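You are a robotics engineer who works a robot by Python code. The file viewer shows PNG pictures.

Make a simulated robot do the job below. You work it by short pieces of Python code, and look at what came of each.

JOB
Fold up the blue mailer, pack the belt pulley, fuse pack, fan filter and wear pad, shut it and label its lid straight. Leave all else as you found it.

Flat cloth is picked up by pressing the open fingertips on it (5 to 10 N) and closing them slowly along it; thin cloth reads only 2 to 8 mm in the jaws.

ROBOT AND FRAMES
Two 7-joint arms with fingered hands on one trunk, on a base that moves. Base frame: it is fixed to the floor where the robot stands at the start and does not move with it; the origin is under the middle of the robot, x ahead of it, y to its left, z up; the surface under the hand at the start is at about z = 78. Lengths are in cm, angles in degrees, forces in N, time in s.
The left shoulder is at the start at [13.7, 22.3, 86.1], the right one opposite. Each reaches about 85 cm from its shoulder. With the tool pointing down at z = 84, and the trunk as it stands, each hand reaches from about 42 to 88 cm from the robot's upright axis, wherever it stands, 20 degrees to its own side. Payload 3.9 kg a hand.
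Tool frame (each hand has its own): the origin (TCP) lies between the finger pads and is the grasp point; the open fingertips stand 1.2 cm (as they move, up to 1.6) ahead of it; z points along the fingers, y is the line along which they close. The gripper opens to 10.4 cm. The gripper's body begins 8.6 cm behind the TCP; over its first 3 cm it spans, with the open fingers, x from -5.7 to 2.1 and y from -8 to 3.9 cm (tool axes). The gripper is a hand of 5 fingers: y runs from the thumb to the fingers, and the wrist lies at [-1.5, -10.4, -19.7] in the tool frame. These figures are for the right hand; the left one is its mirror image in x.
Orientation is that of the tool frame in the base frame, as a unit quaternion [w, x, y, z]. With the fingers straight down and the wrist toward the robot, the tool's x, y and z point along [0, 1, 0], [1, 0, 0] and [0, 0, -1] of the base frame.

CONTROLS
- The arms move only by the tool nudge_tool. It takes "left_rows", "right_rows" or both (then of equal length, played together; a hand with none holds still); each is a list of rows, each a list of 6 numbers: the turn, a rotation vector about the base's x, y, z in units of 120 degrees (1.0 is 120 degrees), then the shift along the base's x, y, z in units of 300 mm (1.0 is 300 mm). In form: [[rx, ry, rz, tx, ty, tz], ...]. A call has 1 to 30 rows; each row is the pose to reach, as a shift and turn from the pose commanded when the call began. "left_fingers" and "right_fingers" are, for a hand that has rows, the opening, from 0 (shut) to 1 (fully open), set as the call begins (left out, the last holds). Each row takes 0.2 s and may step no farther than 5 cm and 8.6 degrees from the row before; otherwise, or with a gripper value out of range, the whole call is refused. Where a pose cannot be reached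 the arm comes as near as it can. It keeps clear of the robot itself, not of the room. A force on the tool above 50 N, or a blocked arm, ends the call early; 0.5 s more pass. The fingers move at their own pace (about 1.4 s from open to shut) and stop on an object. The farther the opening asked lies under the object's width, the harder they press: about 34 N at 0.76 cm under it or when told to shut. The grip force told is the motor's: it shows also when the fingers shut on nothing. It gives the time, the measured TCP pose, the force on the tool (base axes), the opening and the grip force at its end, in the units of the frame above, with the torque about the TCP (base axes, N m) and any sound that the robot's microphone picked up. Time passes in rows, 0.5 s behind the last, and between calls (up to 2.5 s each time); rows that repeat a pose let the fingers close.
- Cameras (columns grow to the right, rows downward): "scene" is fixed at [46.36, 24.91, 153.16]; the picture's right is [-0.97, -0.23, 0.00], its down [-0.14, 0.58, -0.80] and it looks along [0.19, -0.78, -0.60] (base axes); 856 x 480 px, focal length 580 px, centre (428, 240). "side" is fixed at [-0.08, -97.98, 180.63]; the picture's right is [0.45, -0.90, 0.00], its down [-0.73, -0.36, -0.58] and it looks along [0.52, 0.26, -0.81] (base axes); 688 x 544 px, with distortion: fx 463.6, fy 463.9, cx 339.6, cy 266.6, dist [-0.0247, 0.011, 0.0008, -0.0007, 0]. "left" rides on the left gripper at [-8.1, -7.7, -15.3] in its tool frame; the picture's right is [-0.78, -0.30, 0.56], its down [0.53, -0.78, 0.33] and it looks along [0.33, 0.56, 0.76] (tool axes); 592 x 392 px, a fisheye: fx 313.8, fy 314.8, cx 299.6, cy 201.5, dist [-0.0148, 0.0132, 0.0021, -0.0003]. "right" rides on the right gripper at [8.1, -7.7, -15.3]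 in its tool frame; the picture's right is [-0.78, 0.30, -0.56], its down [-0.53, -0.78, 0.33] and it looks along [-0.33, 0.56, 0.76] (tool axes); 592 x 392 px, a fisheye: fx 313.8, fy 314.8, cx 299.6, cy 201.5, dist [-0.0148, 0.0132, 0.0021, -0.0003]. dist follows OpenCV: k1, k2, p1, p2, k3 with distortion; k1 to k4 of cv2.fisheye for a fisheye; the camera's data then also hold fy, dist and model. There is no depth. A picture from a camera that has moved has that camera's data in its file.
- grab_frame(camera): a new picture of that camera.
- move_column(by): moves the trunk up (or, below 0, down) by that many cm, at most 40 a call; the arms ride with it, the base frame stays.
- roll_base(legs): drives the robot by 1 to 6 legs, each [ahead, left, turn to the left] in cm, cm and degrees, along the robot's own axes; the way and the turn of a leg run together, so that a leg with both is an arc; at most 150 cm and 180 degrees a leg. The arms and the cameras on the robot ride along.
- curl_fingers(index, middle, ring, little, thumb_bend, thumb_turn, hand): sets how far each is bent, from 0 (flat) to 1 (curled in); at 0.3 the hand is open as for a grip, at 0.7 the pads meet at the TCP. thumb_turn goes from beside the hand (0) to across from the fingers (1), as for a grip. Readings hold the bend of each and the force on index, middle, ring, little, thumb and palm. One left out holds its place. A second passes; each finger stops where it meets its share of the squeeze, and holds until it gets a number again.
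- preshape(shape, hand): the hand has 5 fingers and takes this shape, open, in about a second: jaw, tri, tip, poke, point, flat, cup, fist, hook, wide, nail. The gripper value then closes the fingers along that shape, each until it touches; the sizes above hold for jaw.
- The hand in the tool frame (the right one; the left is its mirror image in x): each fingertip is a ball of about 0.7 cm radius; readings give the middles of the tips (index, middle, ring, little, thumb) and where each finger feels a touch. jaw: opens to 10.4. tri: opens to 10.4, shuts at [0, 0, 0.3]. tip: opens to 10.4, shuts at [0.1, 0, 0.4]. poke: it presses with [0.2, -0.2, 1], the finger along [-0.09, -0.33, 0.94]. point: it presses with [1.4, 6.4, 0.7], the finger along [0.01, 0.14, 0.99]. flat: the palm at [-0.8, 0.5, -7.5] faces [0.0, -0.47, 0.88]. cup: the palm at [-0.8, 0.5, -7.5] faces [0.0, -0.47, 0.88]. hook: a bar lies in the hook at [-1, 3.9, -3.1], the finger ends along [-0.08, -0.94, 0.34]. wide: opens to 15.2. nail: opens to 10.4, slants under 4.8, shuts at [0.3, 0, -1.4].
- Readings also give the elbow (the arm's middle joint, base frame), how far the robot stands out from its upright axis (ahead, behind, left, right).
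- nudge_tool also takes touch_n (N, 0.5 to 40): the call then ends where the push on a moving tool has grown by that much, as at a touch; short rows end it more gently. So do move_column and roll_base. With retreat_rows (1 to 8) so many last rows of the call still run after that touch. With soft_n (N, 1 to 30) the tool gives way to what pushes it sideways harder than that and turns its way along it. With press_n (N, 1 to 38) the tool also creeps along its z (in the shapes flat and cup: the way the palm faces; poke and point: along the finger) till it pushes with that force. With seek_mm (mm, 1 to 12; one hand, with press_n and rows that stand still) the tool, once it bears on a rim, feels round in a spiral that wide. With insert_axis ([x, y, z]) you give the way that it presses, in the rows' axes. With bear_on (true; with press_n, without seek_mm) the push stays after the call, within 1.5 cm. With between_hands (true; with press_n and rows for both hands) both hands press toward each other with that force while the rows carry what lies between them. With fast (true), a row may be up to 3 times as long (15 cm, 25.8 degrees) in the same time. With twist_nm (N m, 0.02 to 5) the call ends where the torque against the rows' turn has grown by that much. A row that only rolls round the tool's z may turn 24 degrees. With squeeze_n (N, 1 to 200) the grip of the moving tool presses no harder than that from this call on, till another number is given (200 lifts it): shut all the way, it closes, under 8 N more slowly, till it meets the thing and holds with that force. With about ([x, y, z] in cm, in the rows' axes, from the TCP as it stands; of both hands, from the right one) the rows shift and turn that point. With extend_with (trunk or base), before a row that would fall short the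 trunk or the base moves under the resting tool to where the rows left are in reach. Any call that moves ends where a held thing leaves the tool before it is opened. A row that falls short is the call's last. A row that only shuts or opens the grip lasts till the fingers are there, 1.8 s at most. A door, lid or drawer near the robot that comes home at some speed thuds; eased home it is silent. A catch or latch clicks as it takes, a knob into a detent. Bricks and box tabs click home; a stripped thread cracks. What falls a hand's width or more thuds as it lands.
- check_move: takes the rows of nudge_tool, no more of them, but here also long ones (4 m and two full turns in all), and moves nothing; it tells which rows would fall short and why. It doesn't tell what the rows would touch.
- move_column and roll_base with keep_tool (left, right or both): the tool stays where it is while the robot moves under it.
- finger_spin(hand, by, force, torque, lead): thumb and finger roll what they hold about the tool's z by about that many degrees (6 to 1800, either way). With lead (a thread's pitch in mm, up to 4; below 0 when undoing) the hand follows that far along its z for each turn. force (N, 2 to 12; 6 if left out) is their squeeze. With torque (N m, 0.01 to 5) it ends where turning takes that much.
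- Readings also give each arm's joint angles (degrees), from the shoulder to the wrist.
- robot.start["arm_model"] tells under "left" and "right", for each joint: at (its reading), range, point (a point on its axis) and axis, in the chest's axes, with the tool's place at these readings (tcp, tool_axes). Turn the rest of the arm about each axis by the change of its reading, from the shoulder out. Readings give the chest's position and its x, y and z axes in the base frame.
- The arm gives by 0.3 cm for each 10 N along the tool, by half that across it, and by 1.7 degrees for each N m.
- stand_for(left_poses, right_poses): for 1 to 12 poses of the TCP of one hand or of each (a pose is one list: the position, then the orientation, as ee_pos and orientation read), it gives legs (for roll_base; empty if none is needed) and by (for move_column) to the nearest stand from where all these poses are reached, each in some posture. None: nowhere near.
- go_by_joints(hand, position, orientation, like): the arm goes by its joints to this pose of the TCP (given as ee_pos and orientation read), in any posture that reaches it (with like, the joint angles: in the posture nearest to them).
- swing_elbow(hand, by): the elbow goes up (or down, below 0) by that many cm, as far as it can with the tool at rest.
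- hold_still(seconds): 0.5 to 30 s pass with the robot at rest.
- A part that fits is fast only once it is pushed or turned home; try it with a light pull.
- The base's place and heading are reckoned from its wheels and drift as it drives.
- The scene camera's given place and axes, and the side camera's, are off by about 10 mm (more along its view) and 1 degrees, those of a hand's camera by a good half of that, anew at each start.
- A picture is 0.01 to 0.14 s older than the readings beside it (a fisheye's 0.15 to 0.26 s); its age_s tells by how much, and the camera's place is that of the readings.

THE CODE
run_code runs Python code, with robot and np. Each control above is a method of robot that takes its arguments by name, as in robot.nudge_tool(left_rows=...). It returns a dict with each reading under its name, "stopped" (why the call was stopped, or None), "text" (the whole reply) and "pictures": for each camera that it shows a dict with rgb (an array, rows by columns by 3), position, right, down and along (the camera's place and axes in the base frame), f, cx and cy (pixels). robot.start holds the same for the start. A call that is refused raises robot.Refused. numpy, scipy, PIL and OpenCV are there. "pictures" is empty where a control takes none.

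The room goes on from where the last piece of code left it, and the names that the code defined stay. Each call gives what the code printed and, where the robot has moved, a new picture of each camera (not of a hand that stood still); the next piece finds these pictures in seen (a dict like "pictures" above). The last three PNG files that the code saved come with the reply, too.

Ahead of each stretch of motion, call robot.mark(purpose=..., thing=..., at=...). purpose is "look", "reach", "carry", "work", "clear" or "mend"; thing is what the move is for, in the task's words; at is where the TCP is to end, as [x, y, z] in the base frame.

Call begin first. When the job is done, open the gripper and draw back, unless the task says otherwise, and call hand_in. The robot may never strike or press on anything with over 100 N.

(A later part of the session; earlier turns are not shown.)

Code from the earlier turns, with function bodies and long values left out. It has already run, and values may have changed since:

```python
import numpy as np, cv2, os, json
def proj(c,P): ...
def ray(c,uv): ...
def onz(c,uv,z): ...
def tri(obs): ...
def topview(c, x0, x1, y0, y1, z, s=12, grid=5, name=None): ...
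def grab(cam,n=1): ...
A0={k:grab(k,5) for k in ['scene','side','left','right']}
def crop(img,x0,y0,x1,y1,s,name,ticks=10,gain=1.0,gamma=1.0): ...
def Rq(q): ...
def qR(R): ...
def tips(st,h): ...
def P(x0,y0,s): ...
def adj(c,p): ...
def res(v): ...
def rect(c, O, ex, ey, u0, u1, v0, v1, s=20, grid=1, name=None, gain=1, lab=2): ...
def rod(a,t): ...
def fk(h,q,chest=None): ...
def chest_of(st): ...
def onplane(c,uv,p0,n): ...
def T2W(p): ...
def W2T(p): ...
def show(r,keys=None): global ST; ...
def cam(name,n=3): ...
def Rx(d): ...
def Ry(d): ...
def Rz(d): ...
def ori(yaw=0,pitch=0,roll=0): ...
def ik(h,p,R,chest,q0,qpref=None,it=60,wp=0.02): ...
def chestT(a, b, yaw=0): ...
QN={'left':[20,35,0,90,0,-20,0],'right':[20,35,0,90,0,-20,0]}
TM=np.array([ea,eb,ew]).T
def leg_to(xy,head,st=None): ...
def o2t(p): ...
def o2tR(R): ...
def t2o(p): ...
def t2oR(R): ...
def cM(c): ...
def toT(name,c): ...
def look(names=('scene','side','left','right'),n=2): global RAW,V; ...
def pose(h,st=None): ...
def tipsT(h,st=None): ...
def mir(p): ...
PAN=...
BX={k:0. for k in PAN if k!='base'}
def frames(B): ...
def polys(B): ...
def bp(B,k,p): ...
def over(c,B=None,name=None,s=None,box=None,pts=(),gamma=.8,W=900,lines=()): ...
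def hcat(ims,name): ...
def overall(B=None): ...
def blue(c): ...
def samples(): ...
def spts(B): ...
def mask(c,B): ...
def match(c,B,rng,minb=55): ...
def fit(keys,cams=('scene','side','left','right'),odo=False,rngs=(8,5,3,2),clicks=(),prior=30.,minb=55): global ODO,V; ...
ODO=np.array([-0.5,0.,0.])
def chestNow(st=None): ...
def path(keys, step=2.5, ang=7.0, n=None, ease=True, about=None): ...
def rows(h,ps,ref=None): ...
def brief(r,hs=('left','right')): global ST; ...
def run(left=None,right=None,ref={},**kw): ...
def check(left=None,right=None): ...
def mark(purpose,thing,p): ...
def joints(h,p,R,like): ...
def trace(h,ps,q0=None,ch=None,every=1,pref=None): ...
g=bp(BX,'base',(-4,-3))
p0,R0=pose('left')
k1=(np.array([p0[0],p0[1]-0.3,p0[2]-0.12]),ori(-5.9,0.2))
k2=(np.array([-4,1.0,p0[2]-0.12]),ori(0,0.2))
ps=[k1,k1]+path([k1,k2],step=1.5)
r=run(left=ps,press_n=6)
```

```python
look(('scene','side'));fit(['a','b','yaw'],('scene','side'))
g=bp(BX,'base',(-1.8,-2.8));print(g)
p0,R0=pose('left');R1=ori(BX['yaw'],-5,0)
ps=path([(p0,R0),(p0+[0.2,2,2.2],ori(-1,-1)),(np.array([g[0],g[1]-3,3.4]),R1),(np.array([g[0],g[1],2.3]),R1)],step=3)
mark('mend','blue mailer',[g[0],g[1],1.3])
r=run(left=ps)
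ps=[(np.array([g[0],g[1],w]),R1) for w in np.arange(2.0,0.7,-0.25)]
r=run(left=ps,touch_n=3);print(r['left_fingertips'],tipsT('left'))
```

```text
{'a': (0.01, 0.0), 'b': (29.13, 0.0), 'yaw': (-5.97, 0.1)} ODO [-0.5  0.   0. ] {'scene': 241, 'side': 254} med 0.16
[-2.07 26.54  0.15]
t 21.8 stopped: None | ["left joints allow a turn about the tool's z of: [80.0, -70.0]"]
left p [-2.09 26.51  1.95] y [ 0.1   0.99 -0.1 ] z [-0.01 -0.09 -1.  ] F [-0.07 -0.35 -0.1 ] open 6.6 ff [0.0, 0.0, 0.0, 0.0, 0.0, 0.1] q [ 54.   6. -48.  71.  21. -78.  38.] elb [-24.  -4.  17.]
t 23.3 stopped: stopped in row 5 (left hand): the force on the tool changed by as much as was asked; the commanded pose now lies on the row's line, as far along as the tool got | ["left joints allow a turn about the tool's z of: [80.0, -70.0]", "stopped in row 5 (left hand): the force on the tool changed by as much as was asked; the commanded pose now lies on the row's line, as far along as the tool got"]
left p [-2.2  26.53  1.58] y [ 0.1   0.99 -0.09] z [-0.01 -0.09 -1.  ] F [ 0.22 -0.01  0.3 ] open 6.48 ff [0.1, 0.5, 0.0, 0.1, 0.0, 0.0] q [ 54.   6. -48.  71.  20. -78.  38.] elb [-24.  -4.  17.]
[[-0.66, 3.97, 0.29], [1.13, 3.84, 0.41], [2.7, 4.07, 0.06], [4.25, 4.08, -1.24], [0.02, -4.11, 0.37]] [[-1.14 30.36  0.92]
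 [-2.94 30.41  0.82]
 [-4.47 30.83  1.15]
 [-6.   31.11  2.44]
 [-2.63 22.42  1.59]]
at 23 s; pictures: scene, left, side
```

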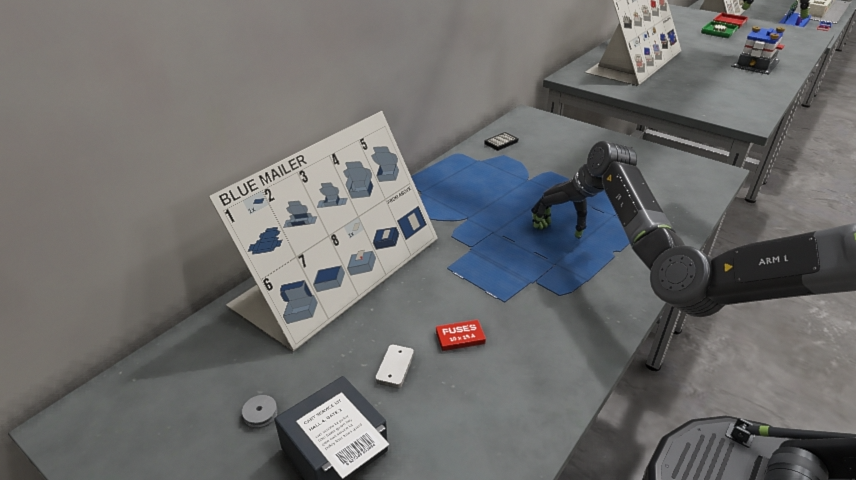

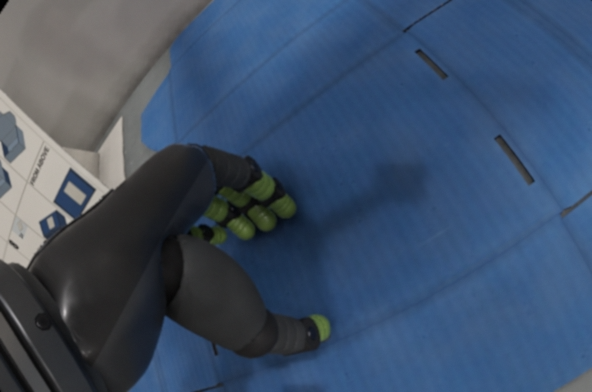

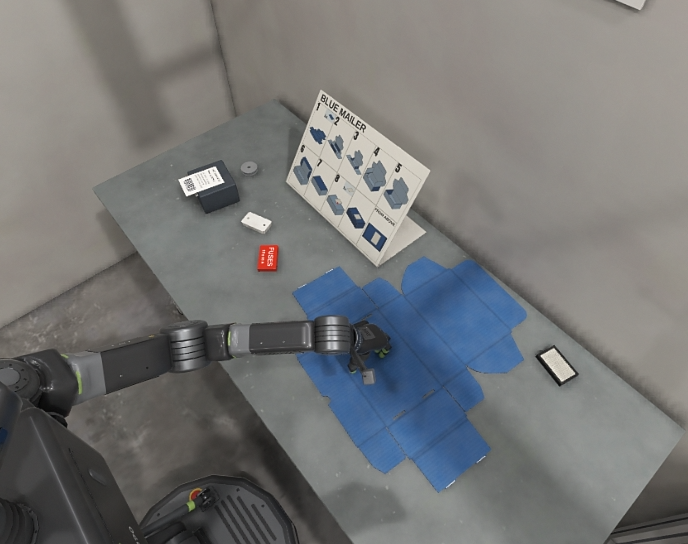

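```python
p0,R0=pose('left')
k1=(p0+[0,0,-0.1],ori(-5.97,-5,0))
k2=(np.array([-1.95,p0[1]-8,p0[2]-0.1]),ori(-4,-5,0))
ps=[k1,k1]+path([k1,k2],step=1.3)
mark('work','blue mailer',[-1.8,1.2,1.4])
r=run(left=ps,press_n=6);print(tipsT('left'))
```

```text
t 25.8 stopped: None | ["left joints allow a turn about the tool's z of: [130.0, -60.0]"]
left p [-1.72 18.46  1.68] y [ 0.08  0.99 -0.07] z [-0.   -0.07 -1.  ] F [0.84 0.58 5.6 ] open 6.5 ff [0.1, 4.5, 0.1, 0.0, 0.0, 0.0] q [ 44.  11. -50.  92.  15. -88.  46.] elb [-27.  -8.  13.]
[[-0.75 22.37  0.92]
 [-2.51 22.43  1.01]
 [-4.1  22.71  1.33]
 [-5.64 22.93  2.62]
 [-2.05 14.35  1.6 ]]
at 26 s; pictures: scene, left, side
```

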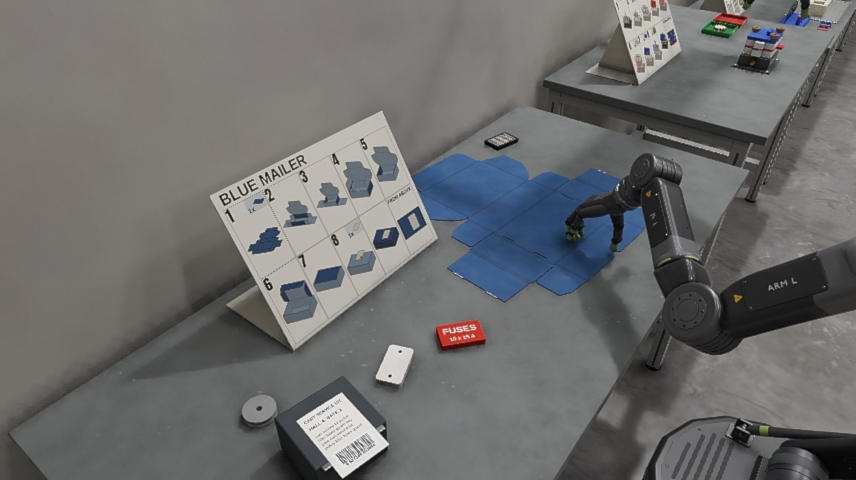

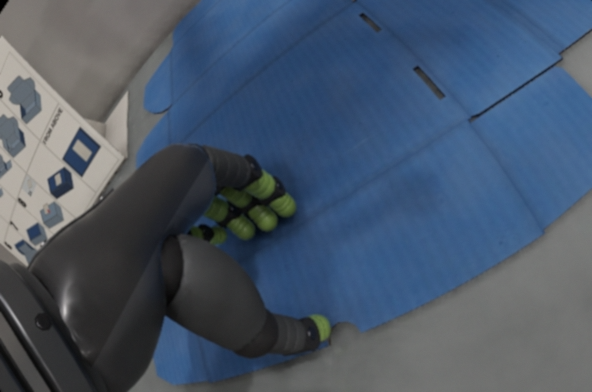

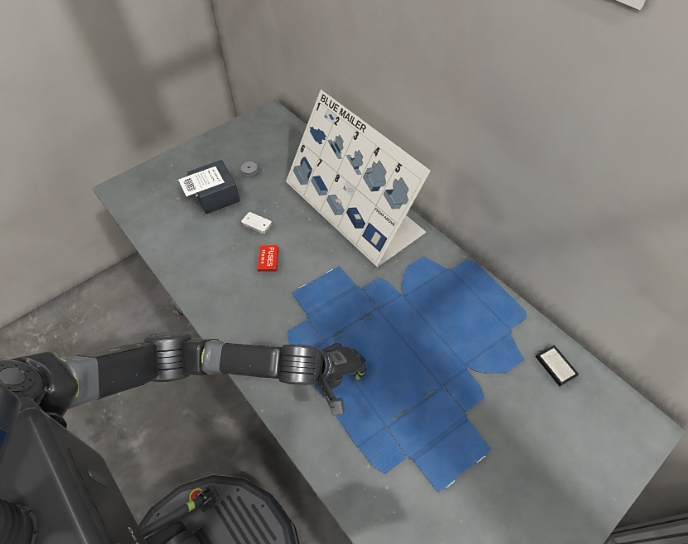

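```python
look(('scene','side'));fit(['a','b','yaw'],('scene','side'))
MCP=np.array([[1.2,3.0,-7.8],[-.7,3.1,-8.0],[-2.6,3.0,-7.6],[-4.4,2.7,-7.2]]);FL=[8.7,8.9,8.3,6.4]
def handcaps(h,p,R,tp):
    s=np.array([1 if h=='right' else -1,1,1.]);tp=np.array(tp,float)*s;C=[]
    for i in range(4):
        a,b=MCP[i],tp[i];d=b-a;L=np.linalg.norm(d);bul=np.sqrt(max(0,(FL[i]/2)**2-(L/2)**2))*.8
        nrm=np.array([0,d[2],-d[1]])/np.hypot(d[1],d[2]);m=(a+b)/2+nrm*bul
        C+=[('f%d'%i,a,m,.95),('f%d'%i,m,b,.75),('palm',a+[0,-.5,-.4],np.array([-1.5+(a[0]+1.6)*.7,-4.3,-11.8]),1.6)]
    a=np.array([0,-2.6,-9.]);b=tp[4];d=b-a;L=np.linalg.norm(d);bul=np.sqrt(max(0,4.9**2-(L/2)**2))*.8;m=(a+b)/2-np.array([0,d[2],-d[1]])/max(np.hypot(d[1],d[2]),.1)*bul
    C+=[('th',a,m,1.35),('th',m,b,.85),('wr',np.array([-1.5,-5.8,-13.6]),np.array([-1.5,-10.4,-19.7]),3.6),('wr',np.array([-1.5,-10.4,-19.7]),np.array([-1.5,-10.4,-19.6]),5.3),
        ('cam',np.array([8.5,-8.4,-16.3]),np.array([8.7,-8.6,-16.7]),2.4),('cam',np.array([8.5,-8.6,-17]),np.array([1.5,-7.5,-16.5]),1.)]
    return [(n,p+R@(a*s),p+R@(b*s),r) for n,a,b,r in C]
def spheres(C):
    N=[];P_=[];r_=[]
    for n,a,b,r in C:
        k=max(2,int(np.linalg.norm(b-a)/.7)+1)
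        for x in np.linspace(a,b,k): N.append(n);P_.append(x);r_.append(r)
    return np.array(N),np.array(P_),np.array(r_)
def pdist(B,P_):
    Fm=frames(B);out={}
    for k,(R,t) in Fm.items():
        L=(P_-t)@R;pl=np.array(PAN[k][3],np.float32)
        d=np.array([max(0,-cv2.pointPolygonTest(pl,(float(x),float(y)),True)) for x,y in L[:,:2]]);out[k]=np.hypot(d,L[:,2])
    return out
def clear(h,p,R,tp,B=None,q=None,other=None,thr=.8,ch=None):
    C=handcaps(h,p,R,tp)
    if q is not None:
        pts=fk(h,q,ch or chestNow())[2];C+=[('fore',pts[3],pts[5],4.),('elb',pts[3],pts[3]+.01,5.3)]
    N,P_,r_=spheres(C);out={}
    D=pdist(B or BX,P_);D['table']=np.hypot(np.maximum(P_[:,2],0),np.maximum(-P_[:,1],0))+np.where((P_[:,2]<0)&(P_[:,1]>0),P_[:,2],0)
    if other is not None:
        N2,P2_,r2=spheres(other);D['other']=(np.linalg.norm(P_[:,None]-P2_[None],axis=2)-r2[None]).min(1)-1.2
    for k,d in D.items():
        for n in set(N):
            m=(d-r_)[N==n].min()
            if m<thr: out[n+'/'+k]=round(float(m),1)
    return out
def BF(p,B=None):
    B=B or BX;return Rz(B['yaw'])@np.array(p,float)+[B['a'],B['b'],0]
def BO(yaw=0,pitch=0,roll=0,B=None): return ori((B or BX)['yaw']+yaw,pitch,roll)
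LH=(BF((-6.5,0.8,1.3)),BO(-50,-0.8));TL63=ST['left_fingertips']
ql=trace('left',[LH]);
NAIL=[[.3,2.6,-.3],[-1.1,5.9,.4],[-2.8,6,0],[-4.3,5.7,-1.9],[0,-2.6,-.3]]
for th in(0,45,90,125):
    B=dict(BX,F=th);e=bp(B,'F',(9,-15.8));R=BO(0,15-th*.12);p=e-R@np.array([0,-2.6,.6])
    q=trace('right',[(p,R)],QN['right'],pref=[20,35,-40,100,0,-60,30]);print(th,clear('right',p,R,NAIL,B,q,handcaps('left',*LH,TL63)),clear('left',*LH,TL63,B,ql))
```

```text
{'a': (0.01, 0.0), 'b': (29.13, 0.0), 'yaw': (-5.97, 0.1)} ODO [-0.5  0.   0. ] {'scene': 211, 'side': 237} med 0.15
0 [ 63.  11. -48.  47.  66. -62. -36.] 0.0 0.0 elb [-27.  -2.  22.] wr [-16.  26.  21.]
0 [ 21.  12. -41. 111. -18. -81.  47.] 0.0 0.0 elb [ 28. -20.   6.] wr [ 7. -0. 18.]
0 {'th/F': 0.1, 'th/table': 0.2} {'th/base': -0.0, 'f0/base': -0.1, 'f2/base': 0.3, 'f1/base': -0.1, 'th/table': 0.1, 'f0/table': 0.0, 'f2/table': 0.4, 'f1/table': 0.1}
0 [ 32.  10. -38. 110.  -6. -92.  43.] 0.0 0.0 elb [ 27. -14.   9.] wr [ 8.  4. 24.]
45 {'th/F': 0.0} {'th/base': -0.0, 'f0/base': -0.1, 'f2/base': 0.3, 'f1/base': -0.1, 'th/table': 0.1, 'f0/table': 0.0, 'f2/table': 0.4, 'f1/table': 0.1}
0 [ 44.   9. -36.  96.   4. -93.  41.] 0.0 0.0 elb [26. -9. 13.] wr [ 9. 11. 28.]
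90 {'th/F': 0.0} {'th/base': -0.0, 'f0/base': -0.1, 'f2/base': 0.3, 'f1/base': -0.1, 'th/table': 0.1, 'f0/table': 0.0, 'f2/table': 0.4, 'f1/table': 0.1}
0 [ 50.   7. -36.  81.   9. -87.  38.] 0.0 0.0 elb [25. -6. 15.] wr [ 9. 17. 27.]
125 {'th/F': 0.1} {'th/base': -0.0, 'f0/base': -0.1, 'f2/base': 0.3, 'f1/base': -0.1, 'th/F': 0.4, 'th/table': 0.1, 'f0/table': 0.0, 'f2/table': 0.4, 'f1/table': 0.1}
at 26 s; pictures: none, as the robot has not moved
```

```python
p0,R0=pose('left')
LH=(BF((-6.5,0.8,1.75)),BO(-50,-0.8))
ps=path([(p0,R0),(p0+[-0.3,0.8,1.3],BO(-4,-4)),(LH[0]+[0.3,-0.7,1.0],BO(-46,-1)),LH],step=2.5)
mark('reach','blue mailer',LH[0]-[0,0,.4])
r=run(left=ps)
r=run(left=[LH]*5,press_n=14,bear_on=True);print(tipsT('left'))
R=BO(0,15);p=bp(BX,'F',(9,-16.8))-R@np.array([0,-2.6,.6])+[0,0,7]
q=trace('right',[(p,R)],[30,20,-50,105,0,-85,50]);
mark('reach','blue mailer',p-[0,0,7])
r=joints('right',p,R,q)
r=robot.preshape(shape='nail',hand='right');brief(r);print(r['right_fingertips'],r['right_bend'])
```

```text
t 28.2 stopped: None | ["left joints allow a turn about the tool's z of: [20.0, -120.0]"]
left p [-6.39 30.67  1.44] y [ 0.83  0.56 -0.03] z [-0.03 -0.01 -1.  ] F [ 0.07 -0.41  2.5 ] open 6.49 ff [0.0, 1.5, 0.0, 0.0, 0.1, 0.0] q [ 62.  10. -44.  48.  61. -64. -36.] elb [-27.  -2.  21.]
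t 29.4 stopped: None | ["left joints allow a turn about the tool's z of: [20.0, -120.0]"]
left p [-6.33 30.53  1.18] y [0.83 0.56 0.  ] z [ 0.  0. -1.] F [-0.69 -1.17 13.3 ] open 6.53 ff [2.1, 6.6, 0.1, 0.1, 5.3, 0.0] q [ 61.  10. -43.  49.  62. -63. -37.] elb [-27.  -3.  20.]
[[-2.77 32.21  0.74]
 [-3.7  33.71  0.86]
 [-4.48 35.05  1.13]
 [-5.34 36.33  2.44]
 [-9.74 28.24  0.8 ]]
0 [ 34.  17. -48. 119.  -8. -96.  53.] 0.0 0.0 elb [ 31. -14.  10.] wr [ 7. -1. 25.]
t 34.8 stopped: None | []
right p [ 7.54 13.76  8.38] y [0.1  0.96 0.26] z [ 0.03  0.26 -0.97] F [-0.63 -0.05  0.4 ] open 10.37 ff [0.1, 0.0, 0.0, 0.1, 0.1, 0.1] q [ 40.  22. -56. 120.  -3. -97.  62.] elb [ 33. -12.  13.]
t 35.7 stopped: None | []
left p [-6.37 30.55  1.17] y [0.83 0.56 0.01] z [ 0.01  0.01 -1.  ] F [-1.95 -2.04 13.1 ] open 6.33 ff [0.3, 10.1, 0.0, 0.1, 2.3, 0.0] q [ 61.  10. -43.  49.  62. -62. -37.] elb [-27.  -2.  20.]
right p [ 7.55 13.79  8.37] y [0.1  0.96 0.26] z [ 0.03  0.26 -0.97] F [-0.55  0.52 -0.2 ] open 9.77 ff [0.1, 0.1, 0.0, 0.0, 0.0, 0.0] q [ 40.  22. -56. 120.  -3. -97.  62.] elb [ 33. -12.  13.]
[[0.05, 5.8, 0.19], [-0.93, -0.3, -4.25], [-2.43, -0.76, -5.25], [-3.63, -0.93, -5.69], [0.0, -5.91, 0.2]] [0.31, 0.9, 0.93, 0.93, 0.3, 0.97]
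at 36 s; pictures: scene, right, left, side
```

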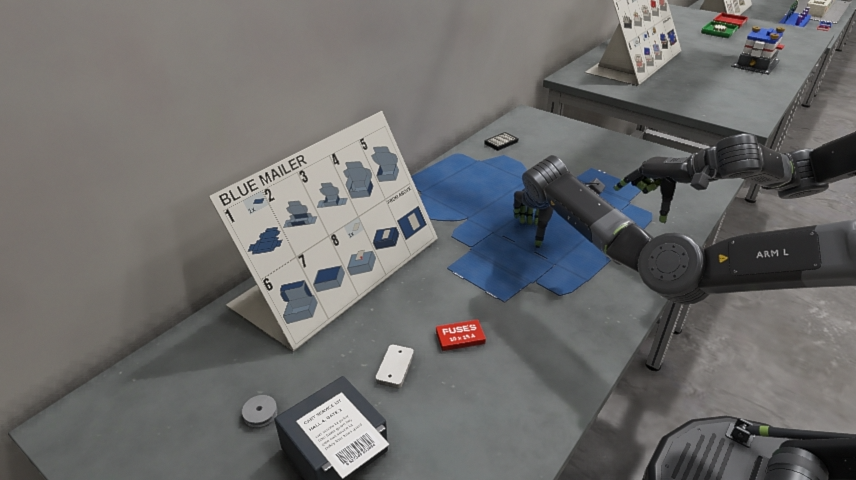

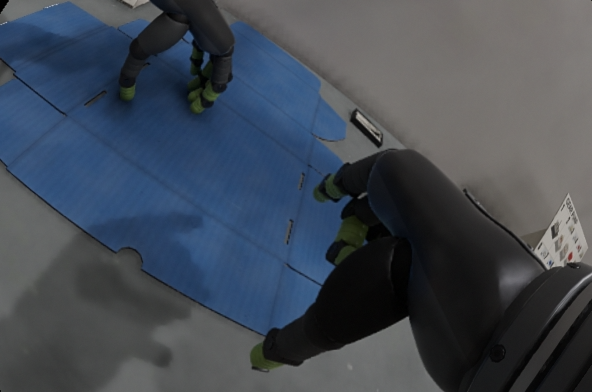

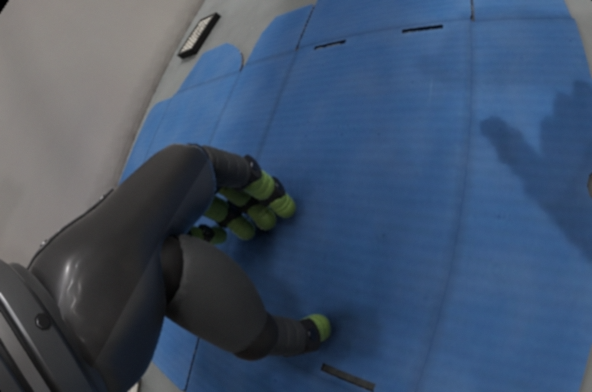

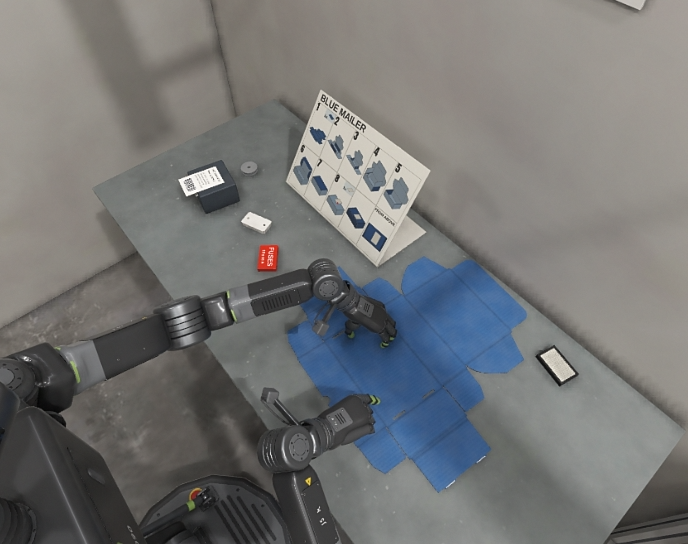

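```python
R=BO(0,15);p=bp(BX,'F',(9,-17.2))-R@np.array([0,-2.4,0.])+[0,0,2.2]
ps=path([pose('right'),(p,R)],step=1.0)
r=run(right=ps,right_fingers=0.35);print(r['right_fingertips'],r['right_bend'],tipsT('right'))
look(n=3);P4=RAW;ST4=ST
tp=np.vstack([tipsT('left'),tipsT('right')])
uv=proj(V['right'],tipsT('right')[4])[0];us=proj(V['scene'],tipsT('right')[4])[0]
crop(V['right']['rgb'],uv[0]-70,uv[1]-90,uv[0]+70,uv[1]+50,8,'a.png',gamma=.7)
over(V['right'],box=(0,0,450,392),pts=tp,name='b.png',W=1400);
print(us,proj(V['left'],tipsT('right')[4]))
```

```text
t 39.9 stopped: None | ["right joints allow a turn about the tool's z of: [60.0, -260.0]"]
right p [ 7.19 13.32  3.02] y [0.1  0.96 0.26] z [ 0.02  0.25 -0.97] F [-0.09 -0.04 -0.1 ] open 3.56 ff [0.0, 0.1, 0.1, 0.0, 0.1, 0.0] q [ 35.  23. -58. 116.  -8. -90.  65.] elb [ 33. -14.  11.]
[[0.18, 2.52, -1.31], [-0.92, -0.38, -4.72], [-2.49, -0.68, -5.48], [-3.67, -0.82, -6.27], [0.07, -2.62, -1.55]] [0.67, 0.93, 0.95, 0.96, 0.46, 1.0] [[ 7.24 15.43  4.93]
 [ 7.96 11.66  7.48]
 [ 9.48 11.01  8.13]
 [10.62 10.56  8.86]
 [ 6.82 10.42  3.85]]
[649.18 225.87] [[626.06  10.82]]
at 40 s; pictures: scene, right, side, a.png, b.png
```

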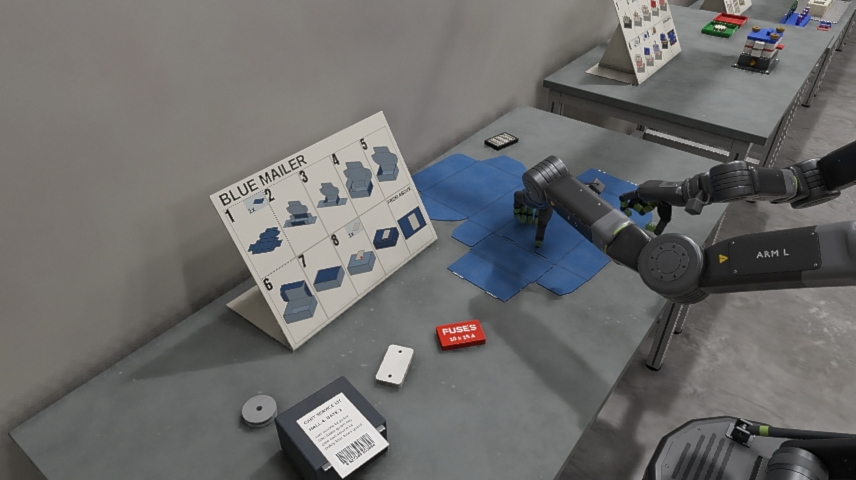

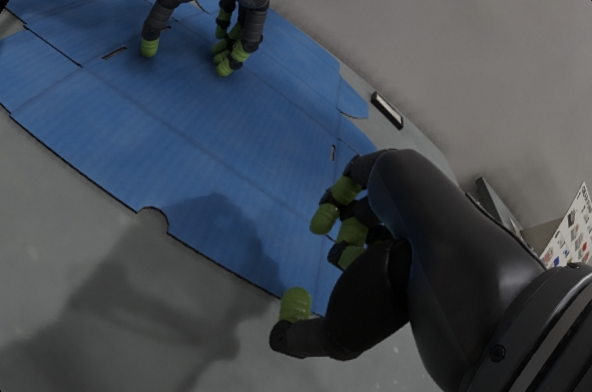

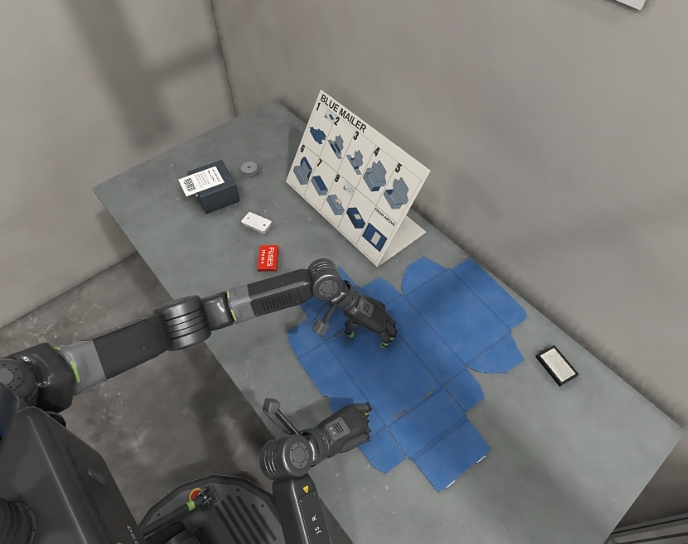

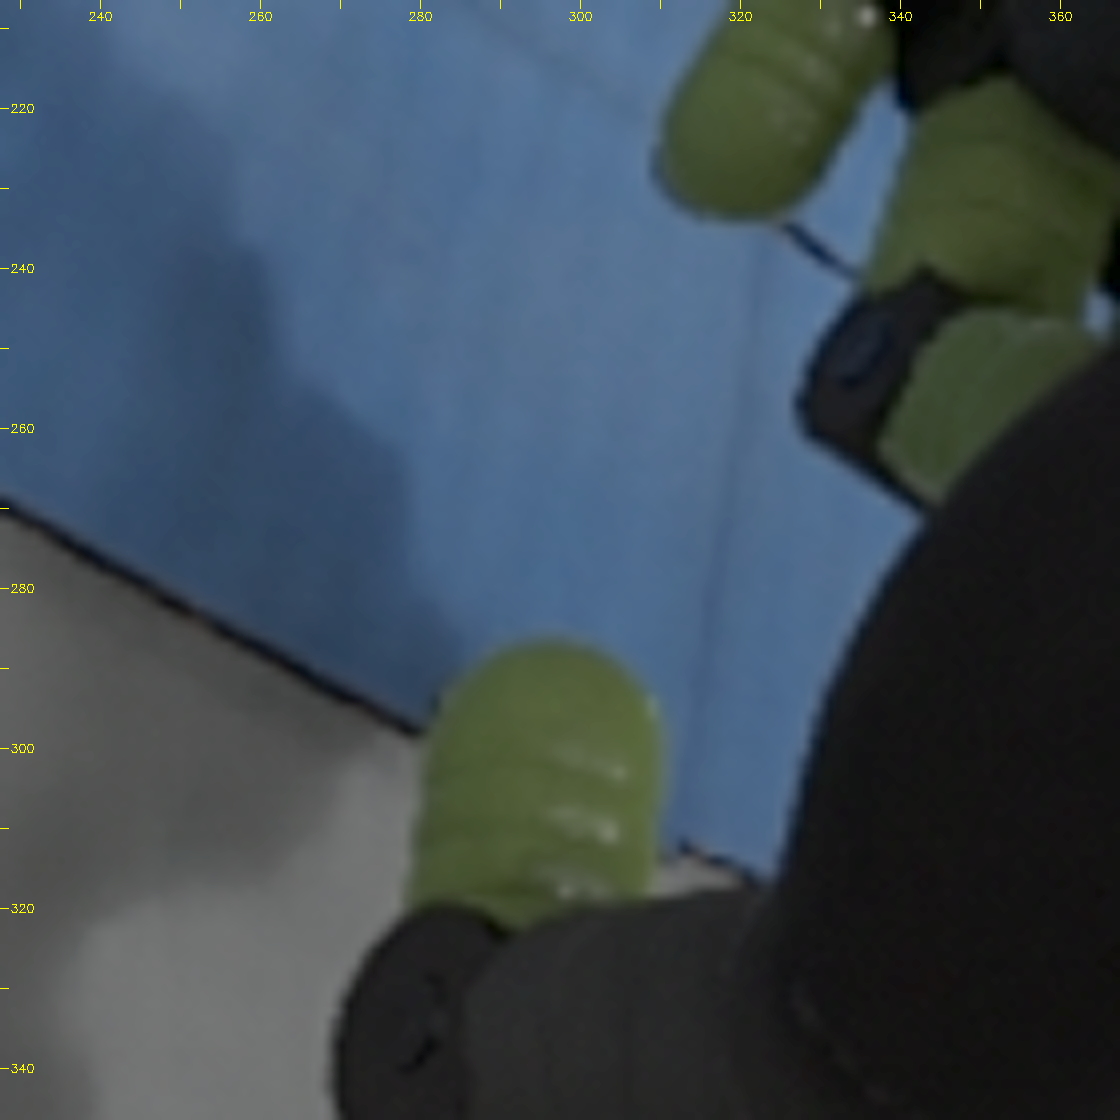

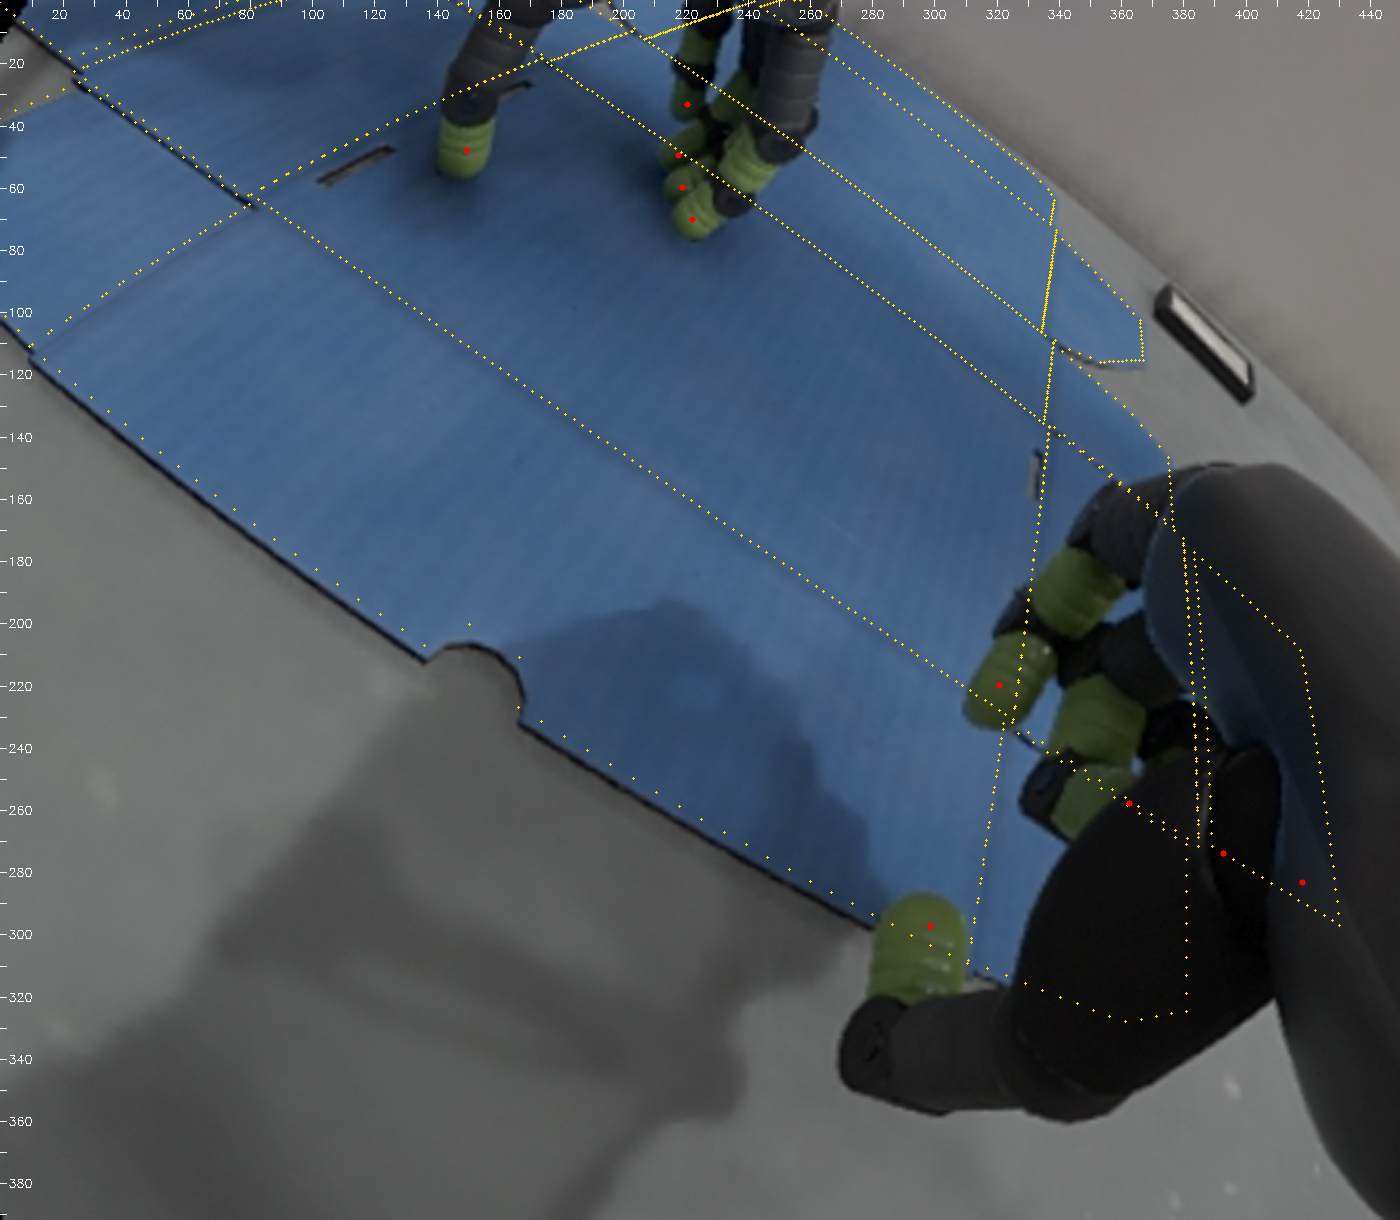

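```python
def intool(h,uv,x,c=None,st=None):
    p,R=pose(h,st);q=onplane(c or V[h],uv,p+R[:,0]*x,R[:,0]);return (q-p)@R
print('tip',intool('right',[(295,301)],0.05),'IP',intool('right',[(279.5,335)],0.9),intool('right',[(279.5,335)],1.0))
print('index tip',intool('right',[(320,224)],0.2))
p,R=pose('right')
im=rect(V['right'],p,R[:,1],-R[:,2],-8,6,-2,8,s=60,gain=2.0,lab=1);im2=rect(V['scene'],p,R[:,1],-R[:,2],-8,6,-2,8,s=60,gain=2.0,lab=1)
hcat([im,im2],'a.png')
# the start picture: open thumb with its nail
ODO_=ODO.copy();ODO=np.zeros(3);c0=toT('right',A0['right']);p,R=pose('right',robot.start)
print('open tip',intool('right',[(264,355.5)],0,c0,robot.start),'IP',intool('right',[(270.5,343)],.95,c0,robot.start),'nail',intool('right',[(251.5,367),(268.5,370)],.4,c0,robot.start),intool('right',[(251.5,367),(268.5,370)],.0,c0,robot.start));ODO=ODO_
```

```text
tip [[ 0.05 -2.82 -1.3 ]] IP [[ 0.9  -5.12 -2.51]] [[ 1.   -5.16 -2.7 ]]
index tip [[ 0.2   2.15 -1.43]]
open tip [[ 0.   -5.95  0.16]] IP [[ 0.95 -5.47 -1.89]] nail [[ 0.4  -6.82  0.29]
 [ 0.4  -6.75 -1.63]] [[-0.   -6.78  1.13]
 [-0.   -6.7  -0.89]]
at 40 s; pictures: a.png
```

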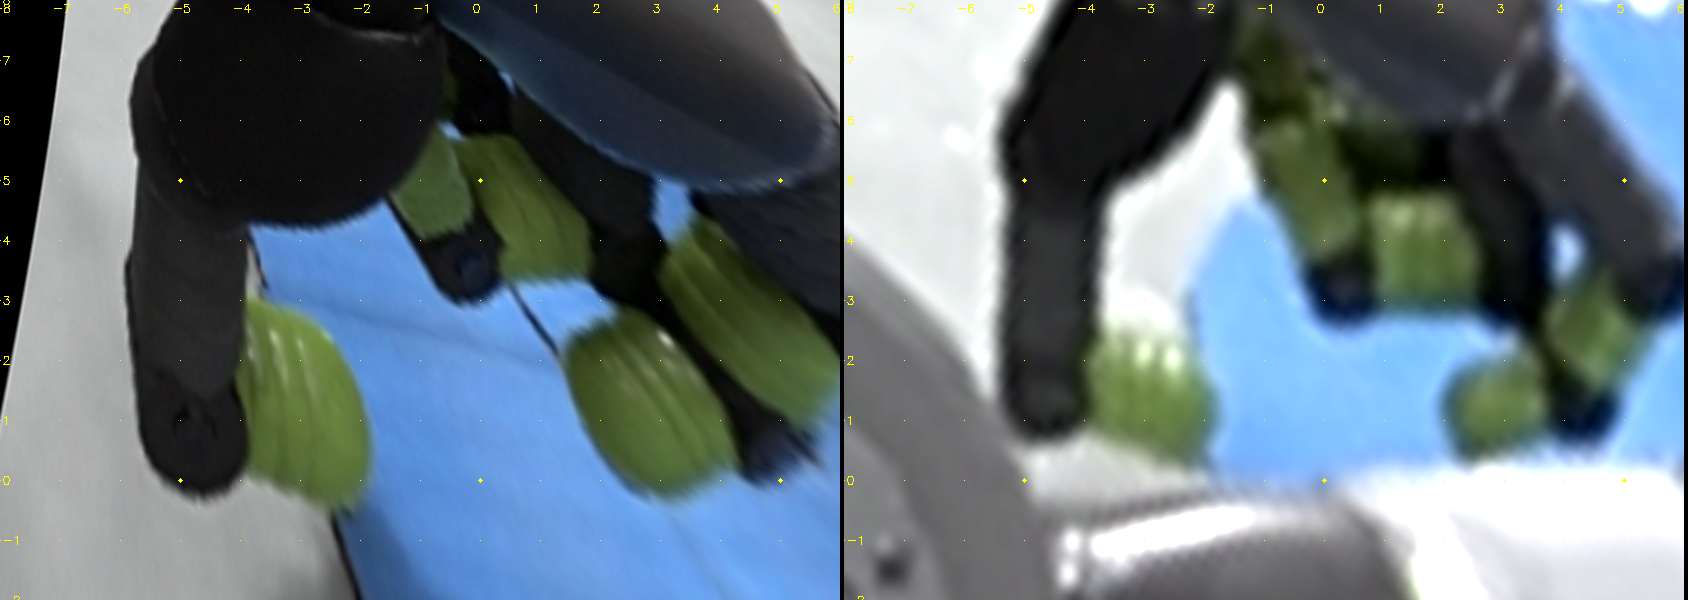

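```python
NE=np.array([0.05,-2.26,-0.30])
R=BO(0,12)
def nailpose(pt,R): return (np.asarray(pt,float)-R@NE,R)
mark('work','front wall of the blue mailer',nailpose(BF((9,-15.3,0)),R)[0])
ps=path([pose('right'),nailpose(BF((9,-16.8,0.8)),R)],step=.8)+[nailpose(BF((9,-16.8,w)),R) for w in np.arange(0.55,-0.8,-0.25)]
r=run(right=ps,touch_n=2.5)
p,Rm=pose('right');print('nail',p+Rm@NE,tipsT('right')[4])
w0=(p+Rm@NE)[2]
ps=[nailpose(BF((9,v_,w0-0.03)),R) for v_ in [-16.8,-16.8,-16.6,-16.35,-16.1,-15.85,-15.6,-15.4,-15.3,-15.3]]
r=run(right=ps,press_n=3);p,Rm=pose('right');print('nail',p+Rm@NE,tipsT('right')[4],r['right_fingertips'],TM.T@np.array(r['left_wrist_force']))
look(n=3);uv=proj(V['right'],tipsT('right')[4])[0]
crop(V['right']['rgb'],uv[0]-90,uv[1]-70,uv[0]+50,uv[1]+50,8,'a.png',gamma=.7)
```

```text
t 42.8 stopped: stopped in row 10 (right hand): the force on the tool changed by as much as was asked; the commanded pose now lies on the row's line, as far along as the tool got | ["right joints allow a turn about the tool's z of: [70.0, -250.0]", "stopped in row 10 (right hand): the force on the tool changed by as much as was asked; the commanded pose now lies on the row's line, as far along as the tool got"]
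right p [ 7.74 13.69 -0.33] y [0.1  0.97 0.21] z [ 0.02  0.21 -0.98] F [-0.6  -0.37  1.7 ] open 3.55 ff [0.2, 0.0, 0.0, 0.1, 1.2, 0.0] q [ 34.  24. -59. 111.  -6. -86.  66.] elb [ 34. -14.  11.]
nail [ 7.46 11.43 -0.51] [ 7.37 10.82  0.63]
t 45.4 stopped: None | ["right joints allow a turn about the tool's z of: [70.0, -250.0]"]
right p [ 7.53 15.   -0.23] y [0.1  0.97 0.21] z [ 0.02  0.21 -0.98] F [-0.79 -3.72  1.9 ] open 3.64 ff [0.0, 0.0, 0.1, 0.0, 6.2, 0.1] q [ 35.  23. -58. 108.  -5. -84.  65.] elb [ 33. -14.  11.]
nail [ 7.24 12.74 -0.4 ] [ 7.06 12.07  0.71] [[0.18, 2.52, -1.31], [-0.92, -0.38, -4.72], [-2.49, -0.68, -5.48], [-3.66, -0.83, -6.06], [0.16, -2.71, -1.53]] [ 0.26  2.18 13.8 ]
at 45 s; pictures: scene, right, left, side, a.png
```

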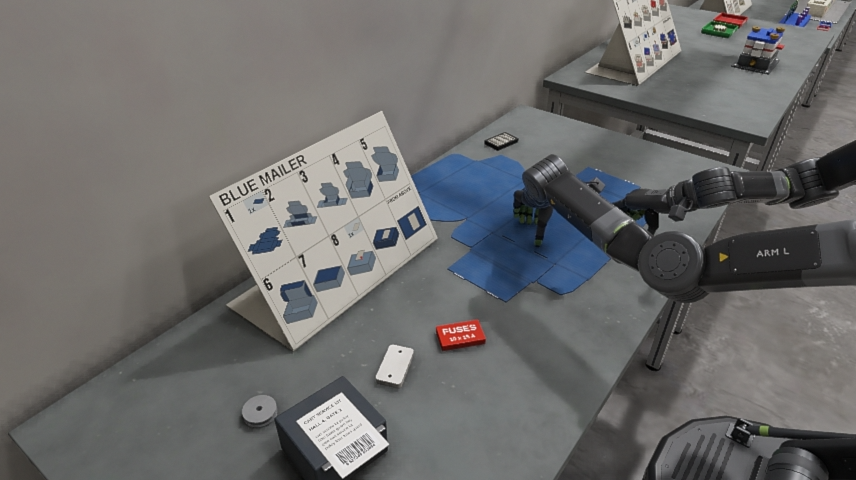

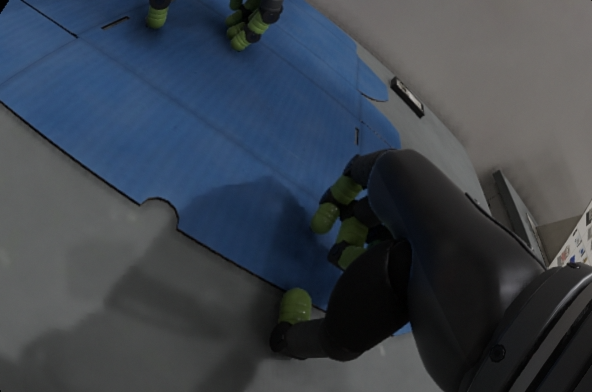

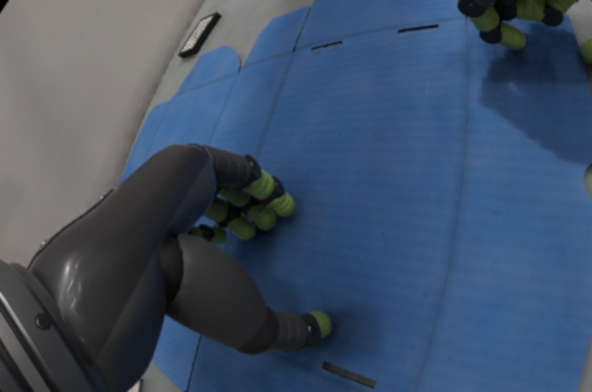

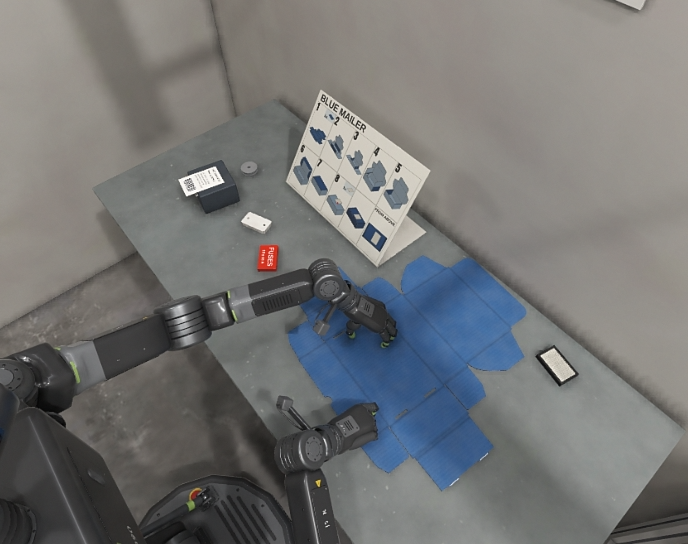

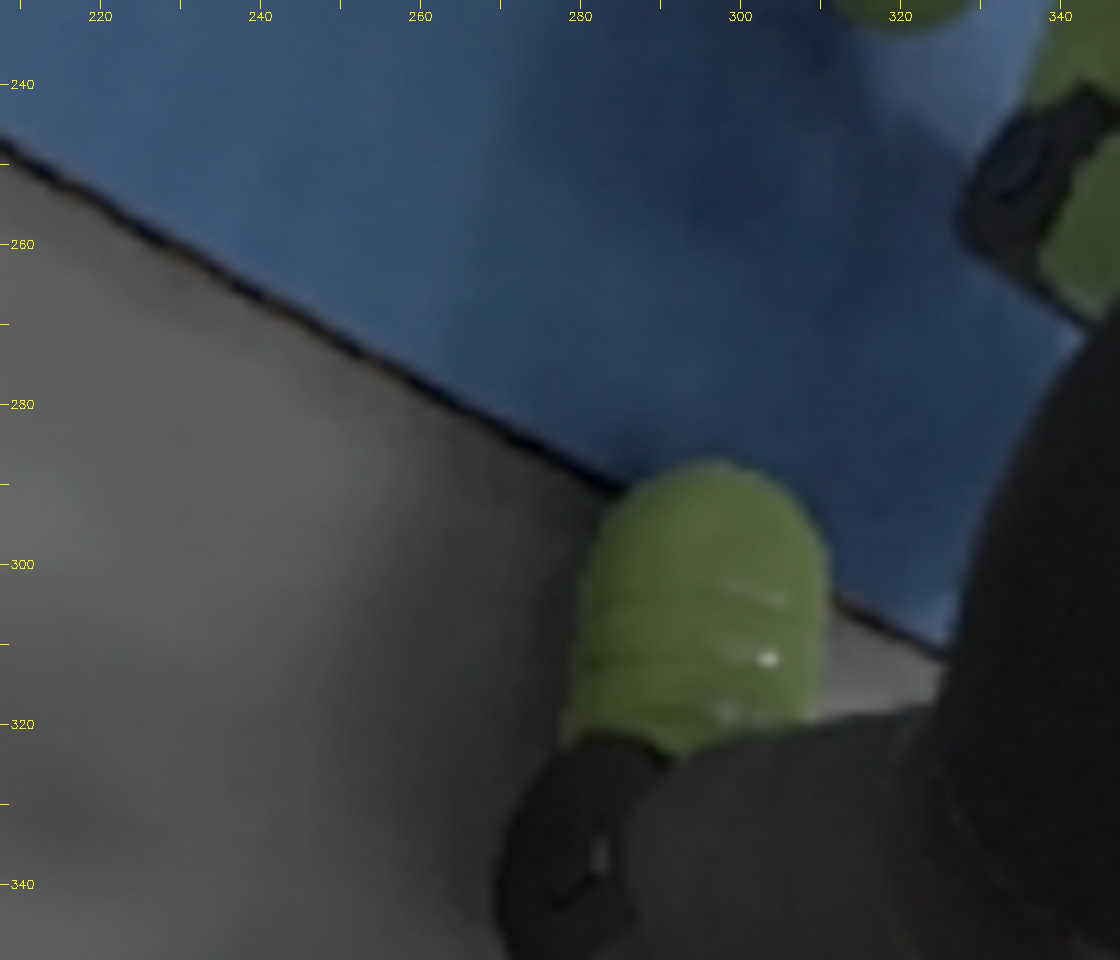

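```python
fit(['a','b','yaw'],('scene','side'))
def inbox(p,B=None):
    B=B or BX;return (np.asarray(p)-[B['a'],B['b'],0])@Rz(B['yaw'])
p,Rm=pose('right');print('nail in box',inbox(p+Rm@NE),'tip',inbox(tipsT('right')[4]))
print('edge in tool',intool('right',[(297,297.5)],0.1))
for z in(-0.3,-0.15,0,0.15,.3):
    q=onz(V['right'],[(284,290.5),(313,304.5),(210,248),(20,117)],z);print(z,inbox(q)[:,:2].ravel(),((q[0]+q[1])/2-p)@Rm)
over(V['right'],box=(0,0,450,392),pts=np.vstack([tipsT('left'),tipsT('right'),p+Rm@NE]),name='b.png',W=1400);
crop(V['left']['rgb'],480,0,592,210,6,'a.png')
```

```text
{'a': (0.1, 0.0), 'b': (29.45, 0.0), 'yaw': (-4.94, 0.1)} ODO [-0.5  0.   0. ] {'scene': 184, 'side': 222} med 0.19
nail in box [  8.55 -16.03  -0.4 ] tip [  8.43 -16.72   0.71]
edge in tool [[ 0.1  -2.49 -1.19]]
-0.3 [  8.02 -15.98  10.13 -15.93   3.24 -15.9   -9.48 -15.88] [-0.47 -2.16 -0.38]
-0.15 [  7.93 -16.07  10.03 -16.03   3.21 -15.99  -9.37 -15.97] [-0.38 -2.22 -0.55]
0 [  7.85 -16.16   9.92 -16.12   3.17 -16.08  -9.26 -16.06] [-0.28 -2.28 -0.72]
0.15 [  7.77 -16.25   9.81 -16.21   3.14 -16.18  -9.15 -16.15] [-0.19 -2.34 -0.88]
0.3 [  7.68 -16.34   9.71 -16.3    3.11 -16.27  -9.05 -16.24] [-0.1  -2.4  -1.05]
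at 45 s; pictures: b.png, a.png
```

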